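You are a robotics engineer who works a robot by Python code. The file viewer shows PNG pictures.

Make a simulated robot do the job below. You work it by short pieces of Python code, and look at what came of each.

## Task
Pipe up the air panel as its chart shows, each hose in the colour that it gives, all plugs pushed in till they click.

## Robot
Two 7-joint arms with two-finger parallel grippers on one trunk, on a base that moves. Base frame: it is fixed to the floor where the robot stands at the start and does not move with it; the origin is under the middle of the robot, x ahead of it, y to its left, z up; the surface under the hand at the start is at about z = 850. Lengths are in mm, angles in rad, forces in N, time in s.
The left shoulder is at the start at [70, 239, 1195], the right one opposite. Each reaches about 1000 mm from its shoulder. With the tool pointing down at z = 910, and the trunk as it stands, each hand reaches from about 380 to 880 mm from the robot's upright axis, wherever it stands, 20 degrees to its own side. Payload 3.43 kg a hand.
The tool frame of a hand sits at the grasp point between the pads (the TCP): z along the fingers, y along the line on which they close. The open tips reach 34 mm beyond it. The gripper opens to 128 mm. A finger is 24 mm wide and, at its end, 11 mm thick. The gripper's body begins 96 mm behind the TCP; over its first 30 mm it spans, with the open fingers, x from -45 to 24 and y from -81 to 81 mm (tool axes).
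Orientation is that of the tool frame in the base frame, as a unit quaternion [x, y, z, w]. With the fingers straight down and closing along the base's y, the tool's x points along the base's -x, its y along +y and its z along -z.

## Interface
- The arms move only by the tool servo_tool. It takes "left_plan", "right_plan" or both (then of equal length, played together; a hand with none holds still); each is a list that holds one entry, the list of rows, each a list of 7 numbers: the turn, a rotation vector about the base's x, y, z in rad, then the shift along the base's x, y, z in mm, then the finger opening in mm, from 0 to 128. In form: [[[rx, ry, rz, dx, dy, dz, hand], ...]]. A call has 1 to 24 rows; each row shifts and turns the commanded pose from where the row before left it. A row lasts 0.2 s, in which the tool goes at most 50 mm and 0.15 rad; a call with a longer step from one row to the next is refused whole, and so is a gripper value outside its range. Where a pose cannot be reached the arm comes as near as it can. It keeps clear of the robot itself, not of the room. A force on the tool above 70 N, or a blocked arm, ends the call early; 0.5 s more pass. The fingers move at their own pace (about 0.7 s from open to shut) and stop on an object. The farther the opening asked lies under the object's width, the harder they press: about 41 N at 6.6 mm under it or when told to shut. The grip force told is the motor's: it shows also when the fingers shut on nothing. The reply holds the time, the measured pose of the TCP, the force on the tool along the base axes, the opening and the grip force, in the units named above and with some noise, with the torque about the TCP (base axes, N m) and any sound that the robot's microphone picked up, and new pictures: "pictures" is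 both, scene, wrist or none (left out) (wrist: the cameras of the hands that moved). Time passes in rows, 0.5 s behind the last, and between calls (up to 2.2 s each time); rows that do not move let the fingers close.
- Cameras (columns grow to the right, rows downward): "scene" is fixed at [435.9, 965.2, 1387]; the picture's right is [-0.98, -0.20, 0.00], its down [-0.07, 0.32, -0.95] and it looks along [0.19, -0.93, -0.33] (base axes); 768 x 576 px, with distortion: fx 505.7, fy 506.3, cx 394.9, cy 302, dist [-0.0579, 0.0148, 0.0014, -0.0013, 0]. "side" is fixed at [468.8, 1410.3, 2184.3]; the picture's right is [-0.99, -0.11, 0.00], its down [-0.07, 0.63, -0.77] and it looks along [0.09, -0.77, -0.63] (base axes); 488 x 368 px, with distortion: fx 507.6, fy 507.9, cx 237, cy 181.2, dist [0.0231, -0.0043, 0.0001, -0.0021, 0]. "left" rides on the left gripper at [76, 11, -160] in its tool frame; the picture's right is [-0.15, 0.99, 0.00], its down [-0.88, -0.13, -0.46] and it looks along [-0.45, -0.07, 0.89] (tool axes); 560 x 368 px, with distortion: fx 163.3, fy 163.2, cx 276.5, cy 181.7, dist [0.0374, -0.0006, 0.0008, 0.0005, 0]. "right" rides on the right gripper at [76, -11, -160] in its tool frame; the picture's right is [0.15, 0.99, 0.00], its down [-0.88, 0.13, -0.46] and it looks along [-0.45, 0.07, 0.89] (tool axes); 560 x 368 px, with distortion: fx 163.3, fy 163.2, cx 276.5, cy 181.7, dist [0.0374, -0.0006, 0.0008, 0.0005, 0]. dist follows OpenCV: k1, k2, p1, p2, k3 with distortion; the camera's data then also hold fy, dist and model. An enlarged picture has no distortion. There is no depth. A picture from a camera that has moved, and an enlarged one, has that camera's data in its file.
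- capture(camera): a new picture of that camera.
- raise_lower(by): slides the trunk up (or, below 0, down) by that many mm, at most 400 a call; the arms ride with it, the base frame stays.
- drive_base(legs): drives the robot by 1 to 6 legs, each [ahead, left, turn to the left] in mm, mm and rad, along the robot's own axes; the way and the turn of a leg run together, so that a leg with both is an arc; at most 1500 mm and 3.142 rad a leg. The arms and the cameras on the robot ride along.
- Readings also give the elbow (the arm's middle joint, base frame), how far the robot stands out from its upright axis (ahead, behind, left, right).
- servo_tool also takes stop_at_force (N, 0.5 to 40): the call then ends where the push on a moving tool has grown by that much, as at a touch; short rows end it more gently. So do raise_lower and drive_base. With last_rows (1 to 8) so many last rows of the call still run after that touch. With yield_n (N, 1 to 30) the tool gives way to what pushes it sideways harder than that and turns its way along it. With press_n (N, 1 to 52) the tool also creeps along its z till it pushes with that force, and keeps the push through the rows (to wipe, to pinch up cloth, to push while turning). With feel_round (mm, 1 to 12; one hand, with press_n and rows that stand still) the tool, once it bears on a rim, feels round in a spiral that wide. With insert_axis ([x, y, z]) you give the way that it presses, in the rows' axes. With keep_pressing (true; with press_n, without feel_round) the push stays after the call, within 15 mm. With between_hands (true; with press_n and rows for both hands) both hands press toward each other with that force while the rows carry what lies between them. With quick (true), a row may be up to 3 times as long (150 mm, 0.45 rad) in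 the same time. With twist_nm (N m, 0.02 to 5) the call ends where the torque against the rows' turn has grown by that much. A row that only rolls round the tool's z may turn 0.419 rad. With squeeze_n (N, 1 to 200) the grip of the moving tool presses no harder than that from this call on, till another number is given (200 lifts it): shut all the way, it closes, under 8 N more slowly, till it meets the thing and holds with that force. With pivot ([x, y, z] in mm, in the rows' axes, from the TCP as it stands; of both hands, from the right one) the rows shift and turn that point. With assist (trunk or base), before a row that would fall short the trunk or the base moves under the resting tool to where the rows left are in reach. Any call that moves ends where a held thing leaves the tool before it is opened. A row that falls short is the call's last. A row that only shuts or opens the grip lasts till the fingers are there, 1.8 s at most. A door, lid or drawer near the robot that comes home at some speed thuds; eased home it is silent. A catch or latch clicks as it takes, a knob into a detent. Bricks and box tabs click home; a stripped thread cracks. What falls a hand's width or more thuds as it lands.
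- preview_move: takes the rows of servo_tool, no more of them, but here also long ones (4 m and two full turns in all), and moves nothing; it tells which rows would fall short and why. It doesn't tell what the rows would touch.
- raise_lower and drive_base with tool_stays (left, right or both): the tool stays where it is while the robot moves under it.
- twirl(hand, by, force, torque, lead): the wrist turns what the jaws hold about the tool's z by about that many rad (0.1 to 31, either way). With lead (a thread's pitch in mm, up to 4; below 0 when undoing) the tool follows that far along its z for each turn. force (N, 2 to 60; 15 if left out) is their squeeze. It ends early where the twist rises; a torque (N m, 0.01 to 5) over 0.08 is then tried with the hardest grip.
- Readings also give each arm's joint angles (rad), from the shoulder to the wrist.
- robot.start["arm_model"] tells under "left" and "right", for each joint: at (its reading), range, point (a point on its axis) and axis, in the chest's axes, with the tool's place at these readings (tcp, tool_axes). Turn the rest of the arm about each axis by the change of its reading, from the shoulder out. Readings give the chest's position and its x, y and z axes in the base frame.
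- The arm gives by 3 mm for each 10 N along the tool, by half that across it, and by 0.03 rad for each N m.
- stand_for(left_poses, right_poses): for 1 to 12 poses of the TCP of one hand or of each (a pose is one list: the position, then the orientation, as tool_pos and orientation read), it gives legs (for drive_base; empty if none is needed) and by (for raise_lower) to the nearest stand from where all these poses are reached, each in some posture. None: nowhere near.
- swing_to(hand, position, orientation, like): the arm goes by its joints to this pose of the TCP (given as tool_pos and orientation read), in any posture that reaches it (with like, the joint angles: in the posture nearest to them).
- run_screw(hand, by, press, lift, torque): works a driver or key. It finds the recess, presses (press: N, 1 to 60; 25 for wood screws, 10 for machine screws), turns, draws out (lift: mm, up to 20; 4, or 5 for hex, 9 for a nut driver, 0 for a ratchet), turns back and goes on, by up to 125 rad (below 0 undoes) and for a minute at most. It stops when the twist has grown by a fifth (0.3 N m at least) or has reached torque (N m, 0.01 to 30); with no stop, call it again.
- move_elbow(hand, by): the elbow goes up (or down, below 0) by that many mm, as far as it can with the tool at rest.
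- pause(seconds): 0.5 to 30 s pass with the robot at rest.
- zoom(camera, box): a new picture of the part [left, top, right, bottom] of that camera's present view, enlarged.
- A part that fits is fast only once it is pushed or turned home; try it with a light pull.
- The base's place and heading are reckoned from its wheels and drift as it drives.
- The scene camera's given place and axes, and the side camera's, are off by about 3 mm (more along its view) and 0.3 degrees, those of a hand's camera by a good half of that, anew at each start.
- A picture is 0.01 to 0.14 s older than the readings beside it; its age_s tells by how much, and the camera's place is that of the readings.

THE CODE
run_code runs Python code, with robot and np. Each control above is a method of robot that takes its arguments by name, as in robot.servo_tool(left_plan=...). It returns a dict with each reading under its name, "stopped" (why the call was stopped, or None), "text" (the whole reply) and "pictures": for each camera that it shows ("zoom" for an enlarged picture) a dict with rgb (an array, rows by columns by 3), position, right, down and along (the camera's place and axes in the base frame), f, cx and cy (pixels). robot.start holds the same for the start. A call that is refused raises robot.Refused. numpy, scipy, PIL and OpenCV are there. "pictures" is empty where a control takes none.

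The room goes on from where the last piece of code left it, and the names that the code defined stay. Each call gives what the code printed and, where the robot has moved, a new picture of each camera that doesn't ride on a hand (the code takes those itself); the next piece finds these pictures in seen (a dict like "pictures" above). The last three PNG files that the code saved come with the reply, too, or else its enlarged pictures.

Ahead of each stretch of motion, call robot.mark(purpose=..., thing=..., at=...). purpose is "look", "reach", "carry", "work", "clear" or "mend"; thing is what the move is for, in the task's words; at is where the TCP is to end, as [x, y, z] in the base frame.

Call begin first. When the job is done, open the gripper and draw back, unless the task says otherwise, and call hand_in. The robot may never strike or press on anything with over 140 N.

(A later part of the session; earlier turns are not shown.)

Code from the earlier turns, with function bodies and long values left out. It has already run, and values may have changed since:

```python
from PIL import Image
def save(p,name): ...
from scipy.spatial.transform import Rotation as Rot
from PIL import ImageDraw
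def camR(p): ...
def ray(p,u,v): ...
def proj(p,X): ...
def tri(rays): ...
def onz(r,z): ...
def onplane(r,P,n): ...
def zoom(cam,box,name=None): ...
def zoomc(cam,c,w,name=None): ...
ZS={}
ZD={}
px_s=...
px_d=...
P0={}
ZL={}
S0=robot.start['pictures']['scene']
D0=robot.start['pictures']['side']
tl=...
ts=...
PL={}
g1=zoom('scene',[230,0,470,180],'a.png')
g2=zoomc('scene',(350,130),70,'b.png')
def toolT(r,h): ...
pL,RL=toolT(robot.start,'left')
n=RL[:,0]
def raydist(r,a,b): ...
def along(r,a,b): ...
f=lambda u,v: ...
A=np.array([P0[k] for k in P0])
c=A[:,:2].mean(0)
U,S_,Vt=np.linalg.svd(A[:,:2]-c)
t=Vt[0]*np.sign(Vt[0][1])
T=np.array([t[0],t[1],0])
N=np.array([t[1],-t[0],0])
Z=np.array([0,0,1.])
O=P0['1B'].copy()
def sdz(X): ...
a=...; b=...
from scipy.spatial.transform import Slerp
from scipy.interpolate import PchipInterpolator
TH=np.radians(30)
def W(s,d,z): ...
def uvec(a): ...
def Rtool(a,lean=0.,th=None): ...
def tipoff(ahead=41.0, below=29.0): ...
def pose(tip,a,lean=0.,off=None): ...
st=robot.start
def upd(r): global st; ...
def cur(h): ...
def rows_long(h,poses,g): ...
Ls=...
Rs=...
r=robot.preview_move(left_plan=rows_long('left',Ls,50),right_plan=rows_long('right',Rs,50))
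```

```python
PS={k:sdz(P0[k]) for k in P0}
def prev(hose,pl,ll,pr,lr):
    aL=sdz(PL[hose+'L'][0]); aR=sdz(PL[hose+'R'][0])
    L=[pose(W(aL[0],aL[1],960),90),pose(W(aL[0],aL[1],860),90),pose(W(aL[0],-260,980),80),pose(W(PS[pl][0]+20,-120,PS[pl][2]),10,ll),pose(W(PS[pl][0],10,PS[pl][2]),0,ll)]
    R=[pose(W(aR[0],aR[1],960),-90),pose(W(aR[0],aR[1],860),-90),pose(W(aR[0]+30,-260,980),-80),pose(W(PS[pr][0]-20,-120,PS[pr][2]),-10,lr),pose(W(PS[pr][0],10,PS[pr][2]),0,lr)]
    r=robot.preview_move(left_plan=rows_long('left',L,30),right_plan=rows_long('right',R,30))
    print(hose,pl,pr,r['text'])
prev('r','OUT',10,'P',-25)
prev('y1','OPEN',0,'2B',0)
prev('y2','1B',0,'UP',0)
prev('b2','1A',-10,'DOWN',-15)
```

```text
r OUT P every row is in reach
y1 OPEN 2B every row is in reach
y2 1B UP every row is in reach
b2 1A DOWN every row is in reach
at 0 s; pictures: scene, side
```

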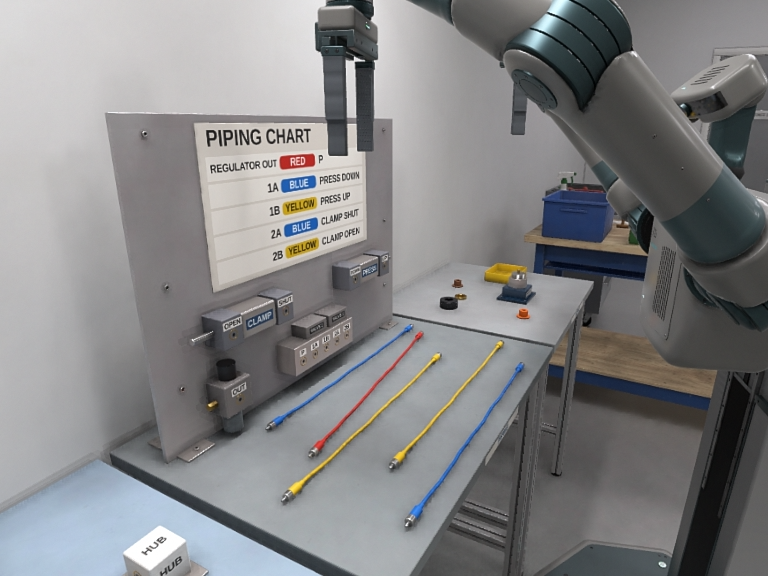

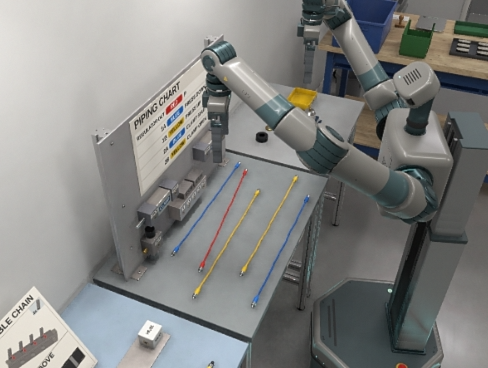

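```python
def face(p,uv,d=1.): return sdz(onplane(ray(p,*uv),W(0,d,0),N))
for nm,p,uv in [('man TL',ZS['man'],(174,320)),('man BL',ZS['man'],(190,527)),('man TR',ZS['man'],(613,72)),('man BR',ZS['man'],(620,255)),
 ('open TL',ZS['clamp'],(103,310)),('open BL',ZS['clamp'],(133,538)),('shut TR',ZS['clamp'],(647,88)),('shut BR',ZS['clamp'],(660,288)),
 ('down TL',ZS['press'],(286,258)),('down BL',ZS['press'],(293,432)),('up TR',ZS['press'],(588,135)),('up BR',ZS['press'],(590,290)),
 ('reg TL',ZS['out'],(330,259)),('reg BL',ZS['out'],(358,486)),('reg TR',ZS['out'],(524,155)),('reg BR',ZS['out'],(545,368))]:
    print(nm,face(p,uv))
sL=face(ZS['man'],(174,320))[0]
print('man back',sdz(onplane(ray(ZS['man'],36,286),W(sL,0,0),T)))
print('valve TL',face(ZS['man'],(260,157),7),face(ZS['man'],(268,243),7))
for uv in [(176,88),(78,153),(103,71)]: print('foot R',sdz(onz(ray(ZS['pr1'],*uv),862)))
print('panel corners',face(S0,(108,113),50),face(S0,(392,118),50),face(S0,(166,461),50))
print('table',[sdz(onz(ray(S0,*uv),857)) for uv in [(553,346),(400,315),(111,456),(410,575)]])
```

```text
man TL [ 99.1    1.   970.42]
man BL [ 98.57   1.   910.22]
man TR [-105.34    1.    971.92]
man BR [-106.2     1.    911.27]
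open TL [ 272.41    1.   1089.32]
open BL [ 271.72    1.   1035.48]
shut TR [  94.35    1.   1089.37]
shut BR [  94.69    1.   1035.38]
down TL [-100.85    1.   1090.14]
down BL [-101.74    1.   1036.51]
up TR [-277.97    1.   1090.19]
up BR [-278.89    1.   1036.94]
reg TL [282.76   1.   969.93]
reg BL [282.81   1.   911.37]
reg TR [222.84   1.   969.02]
reg BR [223.23   1.   911.72]
man back [ 99.1   47.97 969.91]
valve TL [ 53.74   7.   998.91] [ 52.64   7.   973.49]
foot R [-375.64   25.86  862.  ]
foot R [-316.74   25.65  862.  ]
foot R [-377.25   51.81  862.  ]
panel corners [ 379.64   50.   1410.95] [-383.57   50.   1414.  ] [381.45  50.   867.37]
table [array([-433.47, -398.64,  857.  ]), array([-441.07,   56.38,  857.  ]), array([412.5 , 158.25, 857.  ]), array([ 374.36, -404.18,  857.  ])]
at 0 s; pictures: none, as the robot has not moved
```

```python
OBS={'plate':(-385,382,48,60,850,1415),'man':(-106,99,0,50,905,972),'valves':(-58,54,5,50,970,1000),'clamp':(94,273,0,50,1030,1090),'rodL':(272,325,18,32,1048,1070),
'press':(-279,-100,0,50,1030,1091),'rodR':(-330,-278,18,32,1048,1070),'reg':(223,283,0,50,905,970),'knob':(236,270,8,42,970,1002),'bowl':(236,270,8,42,860,911),'footR':(-378,-316,25,50,850,868),'footL':(316,378,25,50,850,868)}
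def boxpts(x0,x1,y0,y1,z0,z1,st_=5):
    g=[np.linspace(a,b,max(2,int(abs(b-a)/st_)+1)) for a,b in ((x0,x1),(y0,y1),(z0,z1))]
    return np.stack(np.meshgrid(*g,indexing='ij'),-1).reshape(-1,3)
def gparts(g):
    h=g/2; P={}
    P['fing']=np.vstack([boxpts(-12,12,s*h,s*(h+11),-8,34,4) for s in (1,-1)]+[boxpts(-12,12,s*h,s*(h+17),-110,-8,4) for s in (1,-1)])
    P['body']=np.vstack([boxpts(-24,24,-65,65,-145,-96),boxpts(-45,-20,-50,50,-135,-96)])
    c=boxpts(-40,40,-40,40,-200,-145); P['flange']=c[np.hypot(c[:,0],c[:,1])<=40]
    c=boxpts(-50,50,-55,55,-285,-190,7); P['wrist']=c
    P['cam']=boxpts(24,98,-40,40,-185,-142,7)
    return P
B=np.array([T,N,Z])
def clear(p,R,g,obs=None,lim=25):
    obs=OBS if obs is None else obs; out=[]
    for nm,pts in gparts(g).items():
        X=(p+pts@R.T-O)@B.T
        for k,b in obs.items():
            lo=np.array(b[0::2]);hi=np.array(b[1::2])
            dd=np.maximum(lo-X,X-hi); d=np.where((dd<0).all(1),dd.max(1),np.linalg.norm(np.maximum(dd,0),axis=1)).min()
            if d<lim: out.append((nm,k,round(float(d),1)))
    return out
def fingerfoot(p,R,g):
    h=g/2
    return np.array([sdz(p+R@np.array([x,y,34])) for y in (-h-11,-h,h,h+11) for x in (12,-12)])
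for a,dc,g in [(80,-58,92),(75,-55,92),(70,-50,90)]:
    p,R=pose(W(219,dc,861),a); print(a,clear(p,R,g)); print(fingerfoot(p,R,g)[:,:2].round(0).tolist())
for a,dc,g in [(-70,-22,36),(-65,-20,38)]:
    p,R=pose(W(-367,dc,861),a); print(a,clear(p,R,g)); print(fingerfoot(p,R,g)[:,:2].round(0).tolist())
```

```text
80 [('fing', 'man', 15.9), ('body', 'man', 13.0), ('body', 'clamp', 10.4), ('wrist', 'clamp', 19.9)]
[[175.0, -8.0], [196.0, -4.0], [177.0, -19.0], [198.0, -15.0], [193.0, -109.0], [214.0, -106.0], [195.0, -120.0], [215.0, -116.0]]
75 [('fing', 'man', 21.2), ('body', 'man', 19.2), ('body', 'clamp', 16.4)]
[[171.0, -9.0], [191.0, -3.0], [174.0, -19.0], [194.0, -14.0], [198.0, -108.0], [218.0, -103.0], [201.0, -119.0], [221.0, -114.0]]
70 [('body', 'man', 23.0), ('body', 'clamp', 20.8)]
[[168.0, -9.0], [187.0, -2.0], [171.0, -19.0], [191.0, -12.0], [202.0, -104.0], [222.0, -97.0], [206.0, -114.0], [225.0, -107.0]]
-70 [('fing', 'footR', 24.4), ('body', 'press', 2.4), ('flange', 'press', 24.5), ('wrist', 'press', 2.0)]
[[-345.0, -61.0], [-364.0, -54.0], [-341.0, -51.0], [-360.0, -44.0], [-329.0, -17.0], [-348.0, -10.0], [-325.0, -7.0], [-344.0, 1.0]]
-65 [('fing', 'footR', 23.6), ('body', 'press', 2.4), ('wrist', 'press', 9.3)]
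[[-349.0, -62.0], [-367.0, -53.0], [-344.0, -52.0], [-363.0, -43.0], [-328.0, -17.0], [-347.0, -9.0], [-323.0, -7.0], [-342.0, 1.0]]
at 0 s; pictures: none, as the robot has not moved
```

```python
for a,s_,dc,g in [(-66,-373,-36,70),(-62,-372,-32,70)]:
    p,R=pose(W(s_,dc,861),a); print(a,clear(p,R,g)); print(fingerfoot(p,R,g)[:,:2].round(0).tolist())
def mkpath(h,wps,grips,g0=None):
    """dense path through waypoints; returns function of u in [0,1] and its weighted length"""
    p0,R0_=cur(h); Ps=[p0]+[w[0] for w in wps]; Rs=[R0_]+[w[1] for w in wps]
    return Ps,Rs,[st[h+'_finger_gap'] if g0 is None else g0]+list(grips)
GR={'left':128.,'right':128.}
def plan(L=None,Rr=None,gL=None,gR=None,v=38.,w=0.125,nmin=2,ease=True):
    """L,Rr: lists of poses (equal count). Smooth synchronous rows."""
    hs={}
    if L is not None: hs['left']=mkpath('left',L,gL if isinstance(gL,(list,tuple)) else [GR['left'] if gL is None else gL]*len(L),GR['left'])
    if Rr is not None: hs['right']=mkpath('right',Rr,gR if isinstance(gR,(list,tuple)) else [GR['right'] if gR is None else gR]*len(Rr),GR['right'])
    k=len(list(hs.values())[0][0])
    seg=np.zeros(k-1)
    for Ps,Rs,G in hs.values():
        for i in range(k-1):
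            seg[i]=max(seg[i],np.linalg.norm(Ps[i+1]-Ps[i])/v,Rot.from_matrix(Rs[i+1]@Rs[i].T).magnitude()/w,0.3)
    tt=np.r_[0,np.cumsum(seg)]
    n=max(nmin,int(np.ceil(tt[-1]+(1.5 if ease else 0))))
    while True:
        if ease and n>=4:
            wt=np.ones(n); wt[0]=0.55; wt[-1]=0.35; wt[-2]=0.75
        else: wt=np.ones(n)
        ts_=np.r_[0,np.cumsum(wt)]/wt.sum()*tt[-1]; ts_[-1]=tt[-1]
        out={};poses={};ok=True
        for h,(Ps,Rs,G) in hs.items():
            Pq=(np.array(Ps)-O)@B.T
            P=PchipInterpolator(tt,Pq)(ts_)@B+O; Rq=Slerp(tt,Rot.from_matrix(Rs))(ts_); Gq=np.interp(ts_,tt,G)
            rows=[]
            for i in range(n):
                rv=(Rq[i+1]*Rq[i].inv()).as_rotvec(); dp=P[i+1]-P[i]
                if np.linalg.norm(rv)>0.148 or np.linalg.norm(dp)>49: ok=False
                rows.append([float(x) for x in list(rv)+list(dp)+[Gq[i+1]]])
            out[h]=rows; poses[h]=[(P[i],Rq[i].as_matrix(),Gq[i]) for i in range(1,n+1)]
        if ok: break
        n+=1
    return out,poses
def check(poses,lim=15,hold=False):
    for h,ps in poses.items():
        for i,(p,R,g) in enumerate(ps):
            c=clear(p,R,max(g,15),lim=lim)
            if c: print(h,i,sdz(p).round(0),c)
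PIC={}
def rep(r):
    for h in ('left','right'):
        p,R=toolT(r,h)
        print(h,'tcp sdz',sdz(p).round(1),'F(s,d,z)',(B@np.array(r[h+'_ft_force'])).round(1),'gap',r[h+'_finger_gap'],'grip',r[h+'_gripper_force'],'elbow',r[h+'_elbow'])
    print('stopped:',r['stopped'],'| clock',r['clock'])
    for ln in r['text'].split('\n'):
        if not ln.startswith(('left_','right_','clock','trunk travel','robot x','stands out','chest')): print('  >',ln)
def run(out,pictures='wrist',quiet=False,**kw):
    n=len(list(out.values())[0]); i=0
    nch=int(np.ceil(n/24)); sz=int(np.ceil(n/nch))
    while i<n:
        a={h+'_plan':[rows[i:i+sz]] for h,rows in out.items()}
        r=upd(robot.servo_tool(pictures=pictures if i+sz>=n else 'none',**a,**kw))
        for h,rows in out.items(): GR[h]=rows[i:i+sz][-1][6]
        i+=sz
        if r['stopped']: break
    PIC.update(r['pictures'])
    if not quiet: rep(r)
    return r
preL=pose(W(217,-85,915),75); preR=pose(W(-372,-60,915),-64)
midL=pose(W(200,-140,1060),62); midR=pose(W(-360,-140,1060),-50)
out,ps=plan([midL,preL],[midR,preR],[100,92],[85,70]); print(len(out['left'])); check(ps,25)
print(robot.preview_move(left_plan=[out['left']],right_plan=[out['right']])['text'])
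```

```text
-66 [('fing', 'footR', 24.5), ('body', 'press', 14.5), ('wrist', 'press', 23.5)]
[[-360.0, -92.0], [-379.0, -84.0], [-356.0, -82.0], [-375.0, -74.0], [-327.0, -18.0], [-346.0, -10.0], [-323.0, -8.0], [-342.0, 0.0]]
-62 [('fing', 'footR', 22.8), ('body', 'press', 18.3)]
[[-363.0, -89.0], [-382.0, -79.0], [-358.0, -79.0], [-376.0, -69.0], [-325.0, -17.0], [-344.0, -7.0], [-320.0, -8.0], [-338.0, 2.0]]
17
every row is in reach
at 0 s; pictures: scene, side
```

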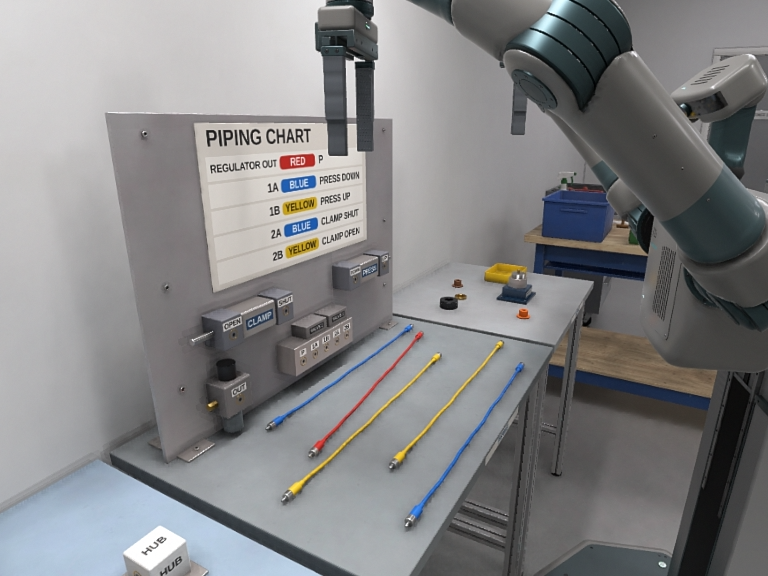

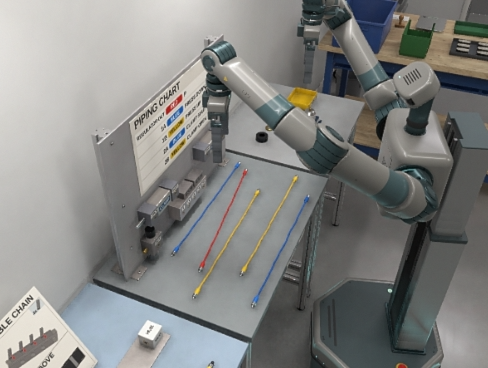

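```python
robot.mark(purpose='reach',thing='blue hose, both plugs',at=[float(x) for x in preL[0]])
r=run(out)
def showw(names=('left','right'),sc=1.6,fn='w.png'):
    ims=[np.array(Image.fromarray(PIC[c]['rgb']).resize((int(560*sc),int(368*sc)),Image.LANCZOS)) for c in names]
    Image.fromarray(np.vstack(ims)).save(fn)
showw()
for h,q in (('left',preL),('right',preR)):
    p,R=cur(h); print(p-q[0],Rot.from_matrix(R@q[1].T).as_rotvec()*1000, r[h+'_joint angles'])
```

```text
left tcp sdz [177.3 -95.1 945.3] F(s,d,z) [-1.2  0.2 -0.3] gap 92.5 grip 0.0 elbow [476.0, 345.3, 1289.5]
right tcp sdz [-334.5  -78.4  944.7] F(s,d,z) [ 0.6  0.  -1.1] gap 70.1 grip 0.1 elbow [439.6, -432.4, 1309.0]
stopped: None | clock 5.1
  > left joints allow a turn about the tool's z of: [5.061, -0.873]
  > right joints allow a turn about the tool's z of: [3.491, -2.443]
[ 0.5  -0.28  1.3 ] [-0.57  2.96 -4.52] [1.841, 0.309, -2.166, 1.431, 1.436, -1.363, 2.121]
[-0.24  0.76  0.7 ] [ 1.41  3.56 -0.66] [1.92, 0.522, -2.204, 1.836, -1.635, 1.525, -0.475]
at 5 s; pictures: scene, side, w.png
```

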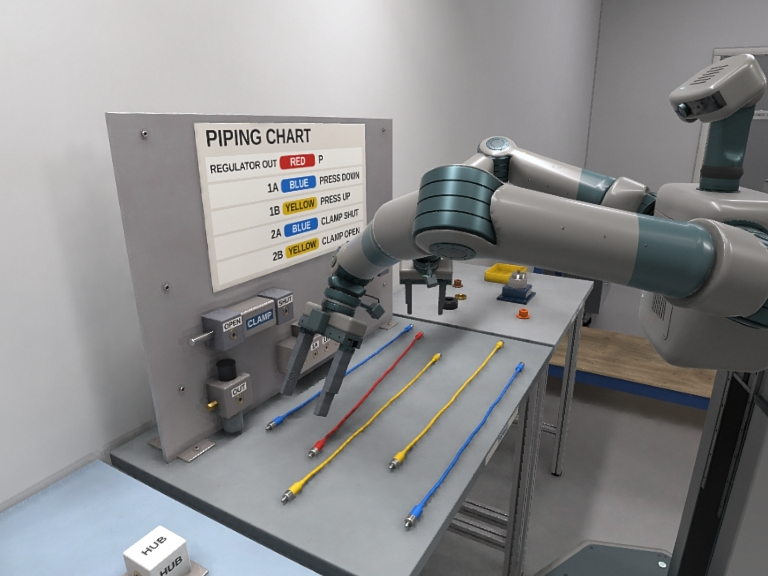

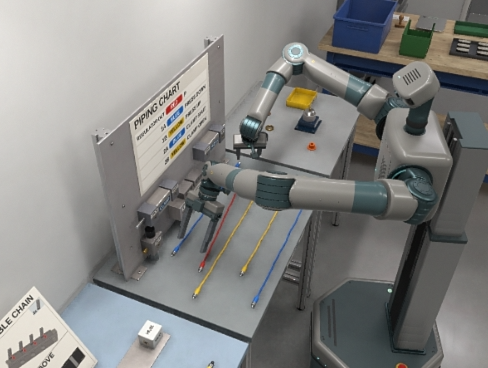

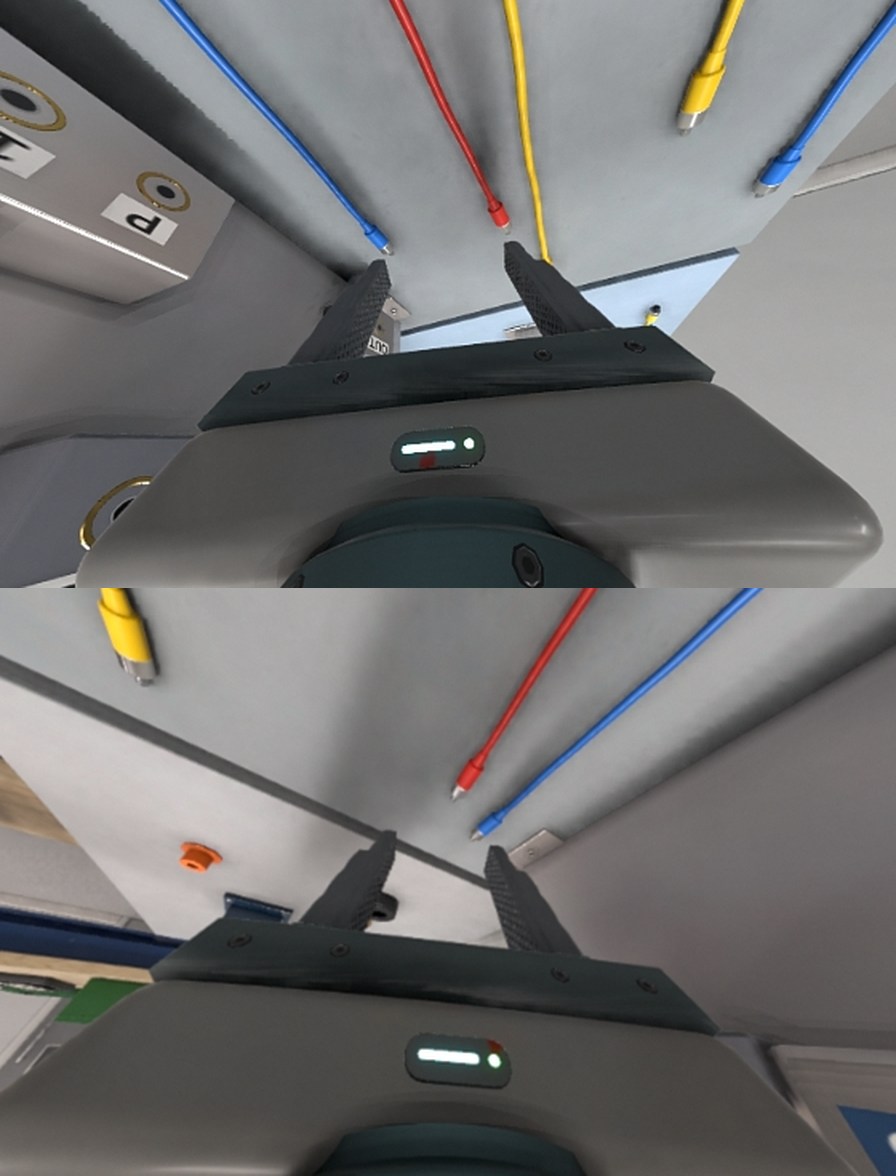

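```python
def camnow(cam):
    if cam=='scene': return S0
    if cam=='side': return D0
    return robot.capture(camera=cam)['pictures'][cam]
def look(cam,X,wmm=90,c0=None):
    c0=camnow(cam) if c0 is None else c0
    uv=proj(c0,X); dep=(np.array(X)-c0['position'])@c0['along']
    w=max(wmm*c0['f']/dep,24)
    p=zoomc(cam,uv,w); p['cam']=cam
    if cam in('left','right'): p['tool']=cur(cam)
    return p
def montage(ps,fn,marks=None,cols=2,size=(560,369)):
    ims=[]
    for i,p in enumerate(ps):
        im=Image.fromarray(p['rgb']).convert('RGB'); d=ImageDraw.Draw(im)
        if marks and marks[i] is not None:
            for X in np.atleast_2d(marks[i]):
                u,v=proj(p,X); d.ellipse([u-2,v-2,u+2,v+2],outline=(255,0,255))
        c=Image.new('RGB',size); c.paste(im,(0,0)); ims.append(np.array(c))
    while len(ims)%cols: ims.append(np.zeros_like(ims[0]))
    Image.fromarray(np.vstack([np.hstack(ims[i:i+cols]) for i in range(0,len(ims),cols)])).save(fn)
def fcorners(h,xs=(12,)):
    p,R=cur(h); g=st[h+'_finger_gap']/2
    return np.array([p+R@np.array([x,y,34]) for y in (-g,g) for x in xs])
cl=camnow('left'); cr=camnow('right')
A1=[look('left',PL['b1L'][0]*.5+PL['b1L'][1]*.5,110,cl),look('right',PL['b1R'][0]*.5+PL['b1R'][1]*.5,110,cr),
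    look('left',fcorners('left').mean(0),130,cl),look('right',fcorners('right').mean(0),110,cr),
    look('left',P0['P'],60,cl),look('left',P0['1A'],60,cl)]
montage(A1,'a.png',[PL['b1L'],PL['b1R'],fcorners('left'),fcorners('right'),P0['P'],P0['1A']])
A2=[look('scene',fcorners('left').mean(0),150),look('scene',fcorners('right').mean(0),150)]
montage(A2,'b.png',[fcorners('left',(12,-12)),fcorners('right',(12,-12))],cols=1,size=(768,576))
for p in A1+A2: print(p['f'],p['rgb'].shape)
```

```text
1317.0 (369, 560, 3)
1276.1 (369, 560, 3)
875.0 (369, 560, 3)
1035.0 (369, 560, 3)
1259.6 (369, 560, 3)
972.2 (369, 560, 3)
4622.9 (576, 768, 3)
6922.2 (576, 768, 3)
at 5 s; pictures: a.png, b.png
```

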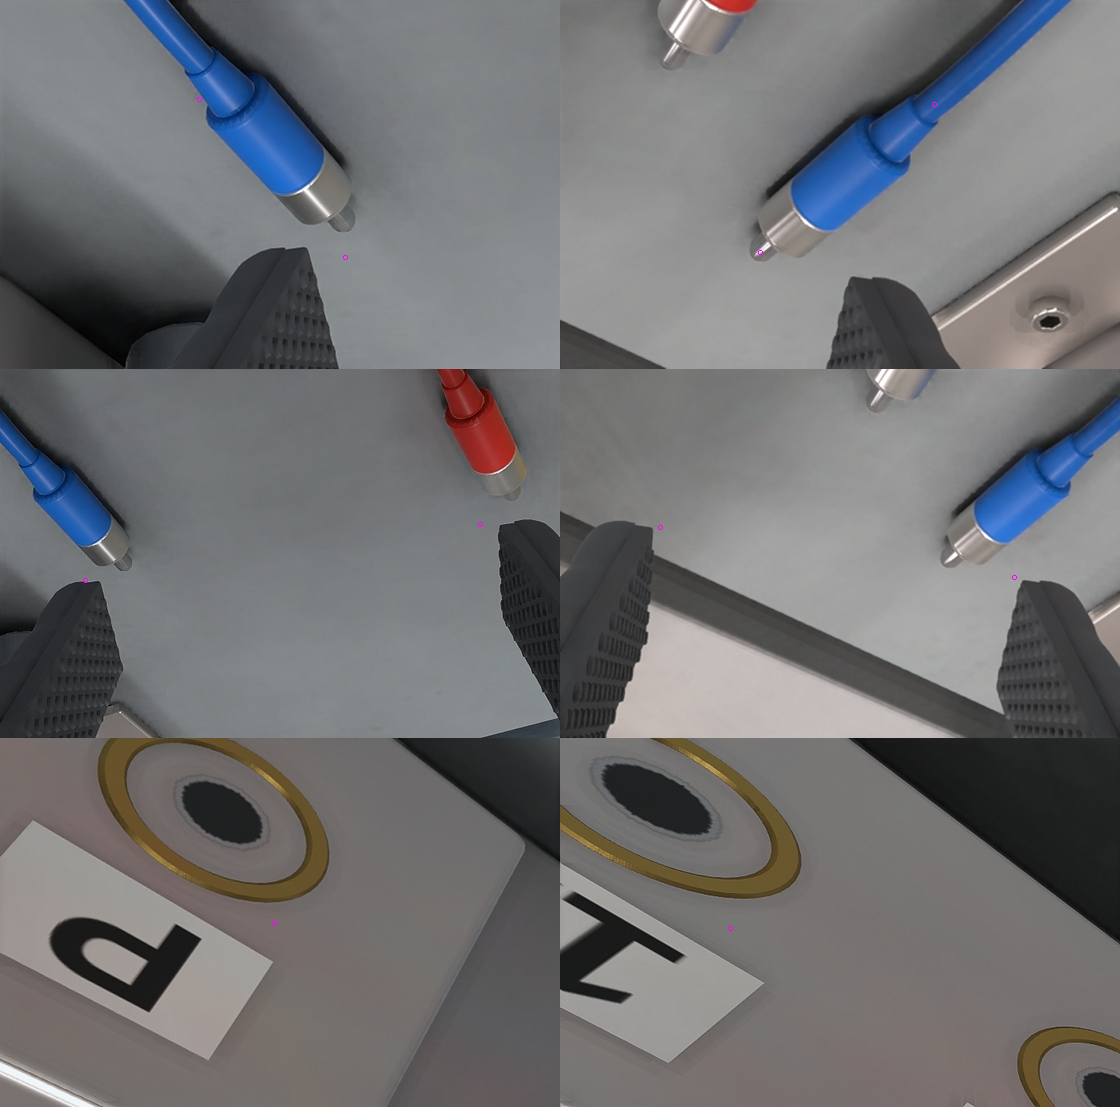

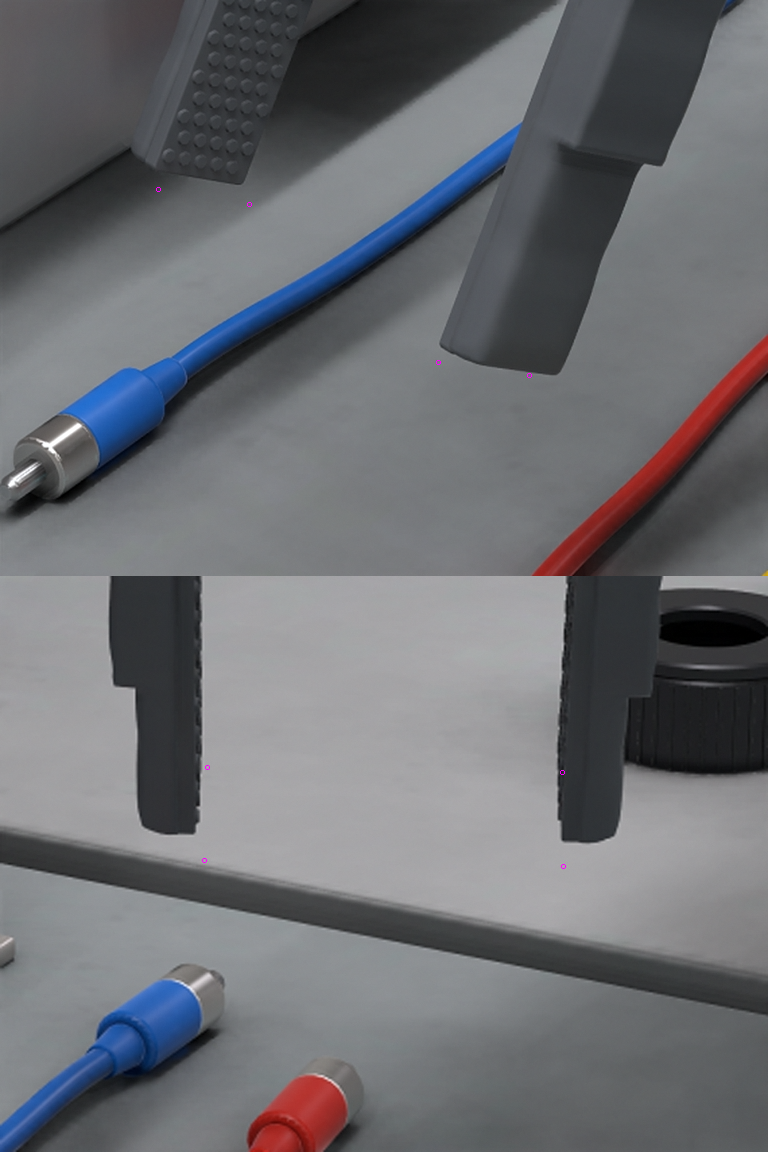

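```python
mid=lambda k:PL[k][0]*.5+PL[k][1]*.5-Z*6
A3=[look('left',mid('rL'),110,cl),look('left',mid('y2L'),130,cl),look('left',mid('b2L'),130,cl),look('right',mid('rR'),110,cr),look('right',mid('y2R'),130,cr),look('left',P0['OUT']-Z*6,90,cl)]
montage(A3,'a.png')
A4=[look('side',fcorners('left').mean(0),200),look('side',fcorners('right').mean(0),200),look('side',mid('rL')*.5+mid('b1L')*.5,220),look('side',mid('y2L')*.5+mid('b2L')*.5,220)]
montage(A4,'b.png',[fcorners('left',(12,-12)),fcorners('right',(12,-12)),None,None],size=(488,372))
```

```text
at 5 s; pictures: a.png, b.png
```

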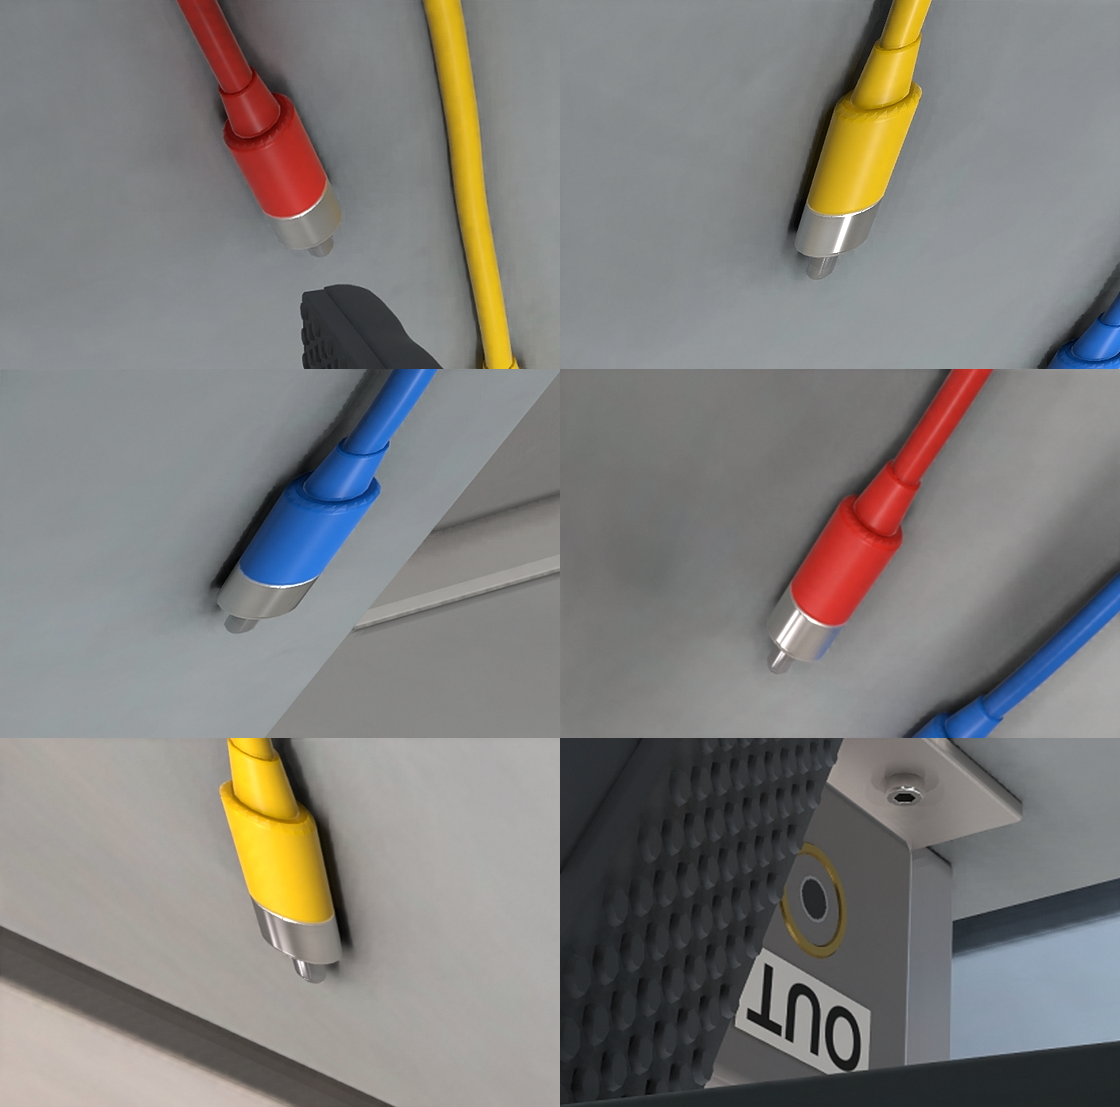

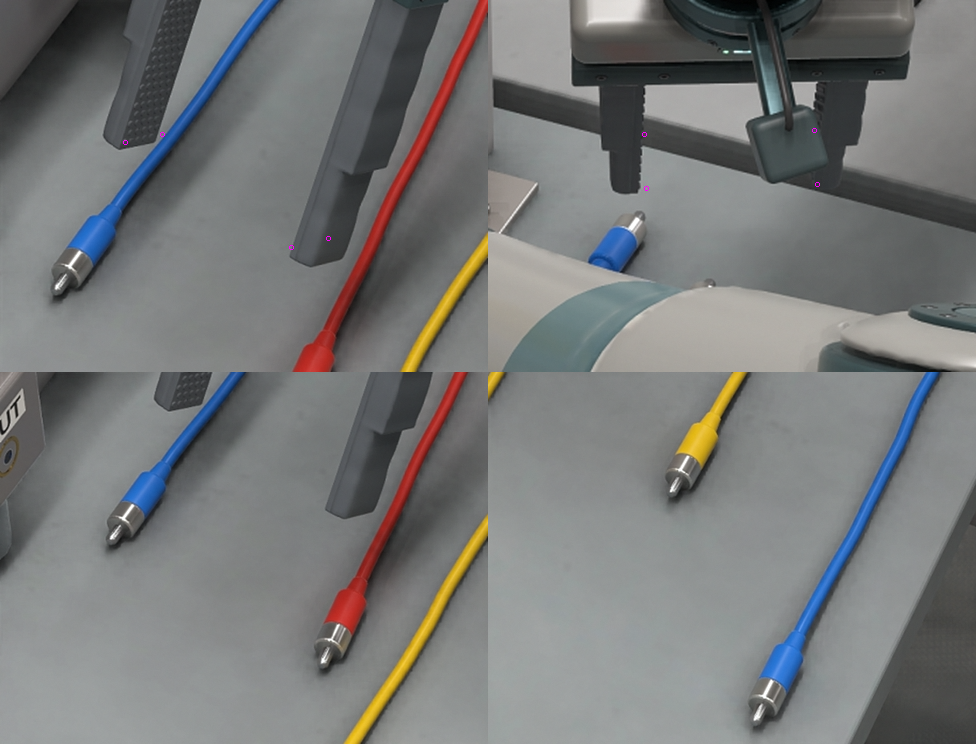

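```python
from scipy.optimize import least_squares
for p in ZS.values(): p['cam']='scene'
for p in ZD.values(): p['cam']='side'
for p in ZL.values(): p['cam']='left'; p['tool']=toolT(robot.start,'left')
g2['cam']='scene'
OBSV=[]  # (picture, landmark, (u,v), sigma_mm)
def ob(p,k,uv,s=0.4): OBSV.append(({kk:v for kk,v in p.items() if kk!='rgb'},k,np.array(uv,float),s))
for k,v in px_s.items(): ob(ZS[v[0]],k,v[1:],0.3)
for k,v in px_d.items(): ob(ZD[v[0]],k,v[1:],0.5)
for k in tl:
    ob(ZL[k],k+'t',(tl[k][0][0]+130,tl[k][0][1]+84),0.8); ob(ZL[k],k+'b',(tl[k][1][0]+130,tl[k][1][1]+84),0.8)
    if ts[k][1]: ob(ZS[ts[k][0]],k+'t',ts[k][1],0.7)
    if ts[k][2]: ob(ZS[ts[k][0]],k+'b',ts[k][2],0.7)
for p,k,b,t_ in [(A1[0],'b1L',(201,61),(346,226)),(A1[1],'b1R',(364,110),(198,254)),(A3[0],'rL',(236,82),(323,250)),(A3[1],'y2L',(339,41),(259,275)),(A3[2],'b2L',(366,75),(236,260)),
  (A3[3],'rR',(345,103.5),(217,299)),(A3[4],'y2R',(252,11),(312,240)),(A4[2],'b1L',(166,93),(111,170)),(A4[2],'rL',(361,208),(323,293)),(A4[3],'y2L',(227,43),(185,122)),(A4[3],'b2L',(310,261),(269,351))]:
    ob(p,k+'b',b,0.6); ob(p,k+'t',t_,0.7)
ob(A3[5],'OUT',(254,162),0.3); ob(A1[4],'P',(222,74),0.3); ob(A1[5],'1A',(96,62),0.3)
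def fk(h,x,y,r=None):
    r=st if r is None else r
    return ('F',toolT(r,h),r[h+'_finger_gap']/2,x,y,h)
ob(A1[2],fk('left',1,-1),(100,212),.3); ob(A1[2],fk('left',1,1),(500,156),.3)
ob(A1[3],fk('right',1,-1),(92,158),.3); ob(A1[3],fk('right',1,1),(464,212),.3)
ob(A2[0],fk('left',-1,-1),(157,169),.6); ob(A2[0],fk('left',1,-1),(243,184),.6); ob(A2[0],fk('left',-1,1),(440,345),.6)
ob(A2[1],fk('right',1,1),(195,257),.6); ob(A2[1],fk('right',1,-1),(562,266),.6)
ob(g2,fk('left',-1,-1,robot.start),(463,521),.6); ob(g2,fk('left',1,-1,robot.start),(621,522),.6)
ob(A4[0],fk('left',-1,-1),(121,149),.8); ob(A4[0],fk('left',1,-1),(157,141),.8); ob(A4[1],fk('right',1,1),(151,193),.8)
CAMS=['scene','side','left','right']; CAL={c:np.zeros(6) for c in CAMS}; FG=np.array([11.5,34,0.7])
LM={k:P0[k].copy() for k in P0}
for k in PL: LM[k+'t']=PL[k][0].copy(); LM[k+'b']=PL[k][1].copy()
def corr(p,cal=None):
    c=(CAL if cal is None else cal)[p['cam']]; q=dict(p)
    dR=Rot.from_rotvec(c[3:]/1000).as_matrix(); dp=c[:3]
    if p['cam'] in('left','right'):
        Rt=p['tool'][1]; dR=Rt@dR@Rt.T; dp=Rt@dp
    q['position']=np.array(p['position'])+dp
    for k in('right','down','along'): q[k]=dR@np.array(p[k])
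    return q
def ba(verbose=True):
    global CAL,FG
    ks=list(LM)
    def unpack(x):
        return {c:x[6*i:6*i+6] for i,c in enumerate(CAMS)},x[24:27],{k:x[27+3*i:30+3*i] for i,k in enumerate(ks)}
    def res(x,det=False):
        cal,fg,lm=unpack(x); r=[];D=[]
        for p,k,uv,s in OBSV:
            q=corr(p,cal)
            if isinstance(k,tuple): X=k[1][0]+k[1][1]@np.array([k[3]*fg[0],k[4]*(k[2]+fg[2]),fg[1]])
            else: X=lm[k]
            c=camR(q)@(X-q['position']); e=(c[:2]/c[2]*q['f']+[q['cx'],q['cy']]-uv)*c[2]/q['f']*(c[2]/np.linalg.norm(c))
            r+=list(e/s); D.append((p['cam'],k if isinstance(k,str) else ('F',k[5],k[3],k[4]),e.round(1)))
        for c in CAMS:
            f=1 if c in('scene','side') else 0.55
            r+=list(cal[c][:3]/(3.5*f))+list(cal[c][3:]/(4.5*f))
        r+=list((fg-[11.5,34,0.7])/[0.5,0.3,0.5])
        r+=EXTRA(lm)
        return D if det else np.array(r)
    x0=np.r_[np.concatenate([CAL[c] for c in CAMS]),FG,np.concatenate([LM[k] for k in ks])]
    s=least_squares(res,x0,loss='soft_l1',f_scale=2)
    CAL,FG,lm=unpack(s.x); LM.update(lm)
    if verbose:
        print('rms',np.sqrt(np.mean(s.fun**2)),{c:CAL[c].round(1).tolist() for c in CAL},FG)
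        for d in res(s.x,True):
            if np.abs(d[2]).max()>1.0: print(d)
    return s
def EXTRA(lm):
    zs=np.array([lm[k+e][2] for k in PL for e in 'tb' if k+e in lm]); ls=np.array([np.linalg.norm(lm[k+'t']-lm[k+'b']) for k in PL])
    lo=np.array([lm[k][2] for k in('P','1A','1B','2A','2B','OUT')]); hi=np.array([lm[k][2] for k in('OPEN','SHUT','DOWN','UP')])
    A=np.array([lm[k][:2] for k in P0]); A=A-A.mean(0); nn=np.linalg.svd(A)[2][1]; nn=nn*np.sign(nn[0])
    return list((zs-zs.mean())/0.6)+list((ls-ls.mean())/0.6)+list((lo-lo.mean())/0.2)+list((hi-hi.mean())/0.2)+list(A@nn/0.3)
s=ba()
for k in LM: print(k,sdz(LM[k]).round(1))
```

```text
rms 0.41730333998888974 {'scene': [-1.4, 2.8, -1.8, 1.6, -1.2, -0.7], 'side': [-0.2, -1.9, -1.9, -0.9, -2.6, -3.3], 'left': [0.7, -4.3, -1.8, -1.8, 0.5, -3.0], 'right': [-1.4, 0.2, 3.7, 0.7, -0.6, -0.1]} [11.49 34.03  0.93]
P [ 67.6   6.6 925.3]
1A [ 27.7   6.6 925.4]
1B [-12.1   6.6 925.4]
2A [-52.4   6.7 925.4]
2B [-92.3   6.8 925.4]
OPEN [ 245.3    6.4 1050.2]
SHUT [ 109.3    6.6 1050.2]
DOWN [-134.3    6.7 1050.2]
UP [-269.7    6.9 1050.2]
OUT [247.7   6.4 925.4]
b2Lt [ 309.  -364.3  856.9]
b2Lb [ 257.7 -363.6  857.2]
y2Lt [ 206.8 -279.9  856.8]
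y2Lb [ 155.7 -279.6  857.1]
y1Lt [ 355.5 -177.2  857.3]
y1Lb [ 304.2 -176.8  857.4]
rLt [ 247.3 -144.3  857. ]
rLb [ 196.5 -137.7  857.4]
b1Lt [221.3 -23.1 857.3]
b1Lb [170.1 -23.4 857.4]
b2Rt [-289.4 -362.6  857.2]
b2Rb [-238.1 -361.8  856.9]
y2Rt [-391.6 -279.3  857.1]
y2Rb [-340.5 -279.3  857. ]
y1Rt [-243.5 -168.   857.2]
y1Rb [-192.2 -168.9  857.1]
rRt [-345.9  -67.5  857.1]
rRb [-295.2  -74.2  857.1]
b1Rt [-376.9  -22.2  857.1]
b1Rb [-325.8  -22.8  857.3]
at 5 s; pictures: none, as the robot has not moved
```

```python
A=np.array([LM[k] for k in P0]); c=A[:,:2].mean(0); t=np.linalg.svd(A[:,:2]-c)[2][0]; t*=np.sign(t[1])
T=np.array([t[0],t[1],0]);N=np.array([t[1],-t[0],0]);O=LM['1B'].copy();O[2]=0;B=np.array([T,N,Z])
print(np.degrees(np.arctan2(N[1],N[0])),O)
for k in P0: print(k,sdz(LM[k]).round(1))
OBS={'plate':(-385,385,48,60,850,1410),'man':(-103,103,0,50,899,962),'valves':(-58,58,5,50,960,992),'clamp':(98,281,0,50,1026,1083),'rodL':(280,332,18,32,1042,1060),
'press':(-281,-98,0,50,1026,1083),'rodR':(-332,-280,18,32,1042,1060),'reg':(229,291,0,50,900,962),'knob':(243,277,8,42,960,995),'bowl':(243,277,8,42,852,902),'footR':(-380,-316,24,50,850,862),'footL':(316,380,24,50,850,862)}
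def gpose(k,a,lat=0.,up=0.):
    tp,bt=LM[k+'t'],LM[k+'b']; ax=(tp-bt); ax[2]=0; ax/=np.linalg.norm(ax)
    Q=(tp+bt)/2+ax*(25.6-30); Q[2]=857.2+up
    if a is None: a=np.degrees(np.arctan2(ax@T,ax@N))
    return pose(Q+30*uvec(a)+lat*Rtool(a)[:,1],a,off=tipoff(42,29))
gL=gpose('b1L',76,32); gR=gpose('b1R',-64,-18)
for q,g in((gL,92),(gR,70)): print(sdz(q[0]),clear(*q,g),fingerfoot(*q,g).round(0).tolist())
out,ps=plan([gpose('b1L',76,33,18),gpose('b1L',76,32,4)],[gpose('b1R',-64,-19,18),gpose('b1R',-64,-18,4)],92,70,v=16); print(len(out['left'])); check(ps,16)
for k in('rLt','rLb','rRt','rRb','b1Lt','b1Rt'): print(k,sdz(LM[k]))
```

```text
-17.64879799396097 [787.04  -4.76   0.  ]
P [ 79.7   0.1 925.3]
1A [ 39.9   0.1 925.4]
1B [  0.    0.  925.4]
2A [-40.2   0.1 925.4]
2B [-80.2   0.1 925.4]
OPEN [ 257.5    0.  1050.2]
SHUT [ 121.4    0.1 1050.2]
DOWN [-122.2    0.  1050.2]
UP [-257.6    0.  1050.2]
OUT [259.8   0.  925.4]
[199.54 -63.64 886.2 ] [('body', 'man', 21.1), ('body', 'clamp', 13.3), ('wrist', 'clamp', 22.8)] [[192.0, -7.0, 851.0], [212.0, -2.0, 863.0], [195.0, -17.0, 851.0], [215.0, -12.0, 863.0], [217.0, -107.0, 851.0], [237.0, -102.0, 863.0], [220.0, -117.0, 851.0], [240.0, -112.0, 863.0]]
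[-331.9  -50.9  886.2] [('fing', 'footR', 21.6), ('body', 'press', 15.3), ('wrist', 'press', 24.1)] [[-358.0, -89.0, 851.0], [-377.0, -80.0, 863.0], [-353.0, -79.0, 851.0], [-372.0, -70.0, 863.0], [-322.0, -17.0, 851.0], [-341.0, -7.0, 863.0], [-318.0, -7.0, 851.0], [-336.0, 2.0, 863.0]]
6
left 2 [199. -70. 919.] [('body', 'clamp', 15.1)]
left 3 [200. -65. 906.] [('body', 'clamp', 11.8)]
left 4 [200. -64. 896.] [('body', 'clamp', 12.1)]
left 5 [200. -64. 890.] [('body', 'clamp', 12.8)]
right 2 [-331.  -57.  919.] [('body', 'press', 12.6)]
right 3 [-332.  -52.  906.] [('body', 'press', 11.6)]
right 4 [-332.  -51.  896.] [('body', 'press', 13.1)]
right 5 [-332.  -51.  890.] [('body', 'press', 14.3)]
rLt [ 259.55 -150.68  857.01]
rLb [ 208.79 -144.11  857.43]
rRt [-333.69  -74.43  857.15]
rRb [-282.94  -81.05  857.14]
b1Lt [233.45 -29.44 857.26]
b1Rt [-364.74  -29.16  857.07]
at 5 s; pictures: none, as the robot has not moved
```

```python
robot.mark(purpose='reach',thing='blue hose, both plugs',at=[float(x) for x in gL[0]])
out,ps=plan([gpose('b1L',76,34,18),gpose('b1L',76,32,1)],[gpose('b1R',-64,-20,18),gpose('b1R',-64,-18,1)],92,70,v=14)
r=run(out)
def tooltip(h,off=None):
    p,R=cur(h); return p+R@(tipoff(42,29) if off is None else off)
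def lookgrip(fn='a.png',w=130,hands=('left','right')):
    ps=[look(h,cur(h)[0]+cur(h)[1]@tipoff(22,29),w) for h in hands]
    montage(ps,fn,cols=len(ps)); return ps
G1=lookgrip()
```

```text
left tcp sdz [198.2 -67.5 886.2] F(s,d,z) [-0.5  1.2 -0.6] gap 92.5 grip 0.1 elbow [490.6, 312.8, 1236.4]
right tcp sdz [-333.9  -53.2  888.5] F(s,d,z) [-0.1  0.3  0.3] gap 70.1 grip 0.0 elbow [450.4, -435.9, 1259.6]
stopped: None | clock 7.0
  > left joints allow a turn about the tool's z of: [5.061, -0.873]
  > right joints allow a turn about the tool's z of: [3.665, -2.443]
at 7 s; pictures: scene, side, a.png
```

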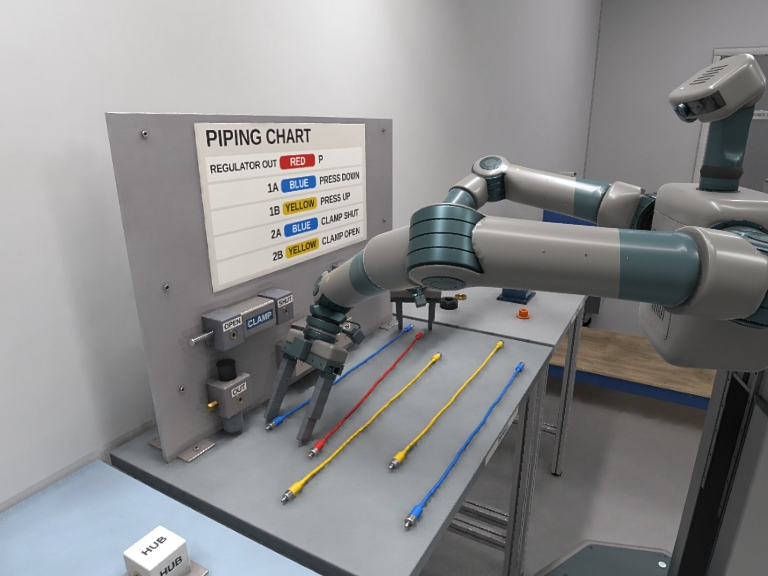

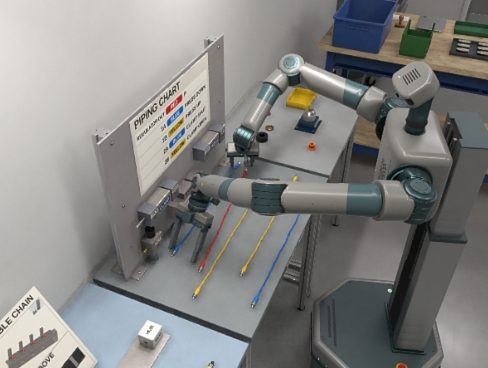

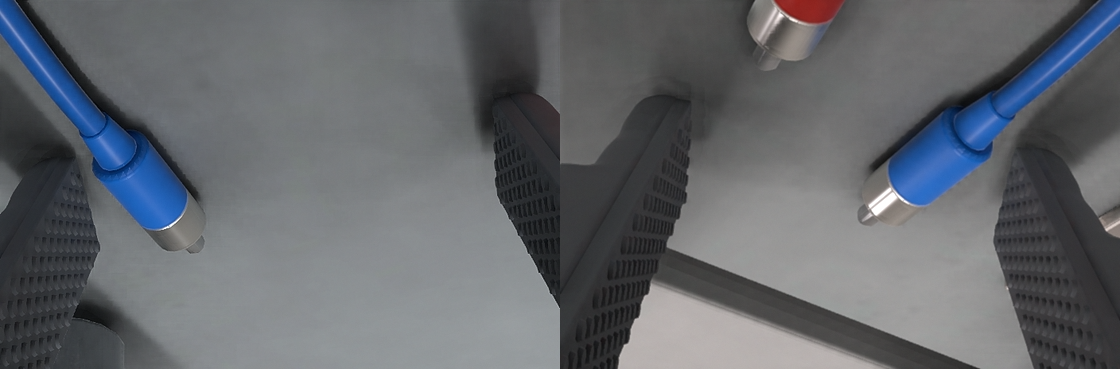

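```python
r=robot.capture(camera='left'); print(r.keys()); print(r['text'])
for i in range(3):
    c=robot.capture(camera='left')['pictures']['left']; print(c['position'],c['along'],c['right'])
print(PIC['left']['position'],PIC['left']['along'])
for h,q in (('left',gpose('b1L',76,32,1)),('right',gpose('b1R',-64,-18,1))):
    p,R=cur(h); print(B@(p-q[0]),B@Rot.from_matrix(R@q[1].T).as_rotvec()*1000, st[h+'_joint angles'])
print(st['chest position'],st['chest axes'],st['robot x, y, heading'])
```

```text
dict_keys(['stopped', 'text', 'taken', 'pictures'])
taken
[698.1  86.9 988.3] [ 0.49  0.68 -0.54] [-0.78  0.62  0.08]
[698.1  86.9 988.3] [ 0.49  0.68 -0.54] [-0.78  0.62  0.08]
[698.1  86.9 988.3] [ 0.49  0.68 -0.54] [-0.78  0.62  0.08]
[698.1  86.9 988.3] [ 0.49  0.68 -0.54]
[-1.32 -3.87 -1.  ] [4.81 4.83 3.97] [1.714, 0.232, -2.18, 1.208, 1.417, -1.306, 2.058]
[-1.99 -2.32  1.3 ] [-6.23 -5.74  4.79] [1.791, 0.532, -2.192, 1.719, -1.747, 1.491, -0.532]
[5.5, -0.5, 1193.7] [[1.0, 0.0, -0.0051], [0.0, 1.0, 0.0005], [0.0051, -0.0005, 1.0]] [3.3, 3.0, 0.001]
at 7 s; pictures: none, as the robot has not moved
```

```python
robot.mark(purpose='reach',thing='blue hose, both plugs',at=[float(x) for x in cur('left')[0]])
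def still(g,dz=0.): return [0,0,0,0,0,float(dz),float(g)]
out={'left':[still(g) for g in (76,60,44,30,20,12,0,0)],'right':[still(g,dz) for g,dz in zip((60,50,40,29,20,12,0,0),(-1,-1,0,0,0,0,0,0))]}
r=run(out)
G1=lookgrip(w=80)
montage([look('scene',tooltip('left'),120),look('scene',tooltip('right'),120)],'b.png',cols=1,size=(768,576))
```

```text
left tcp sdz [198.3 -67.6 886.3] F(s,d,z) [-0.8  0.7  0.3] gap 12.5 grip 38.4 elbow [493.7, 311.6, 1237.6]
right tcp sdz [-332.1  -51.8  885.4] F(s,d,z) [1.  0.8 0. ] gap 12.3 grip 37.8 elbow [448.4, -433.1, 1256.6]
stopped: None | clock 10.1
  > left joints allow a turn about the tool's z of: [5.061, -0.873]
  > right joints allow a turn about the tool's z of: [3.665, -2.443]
at 11 s; pictures: scene, side, a.png, b.png
```

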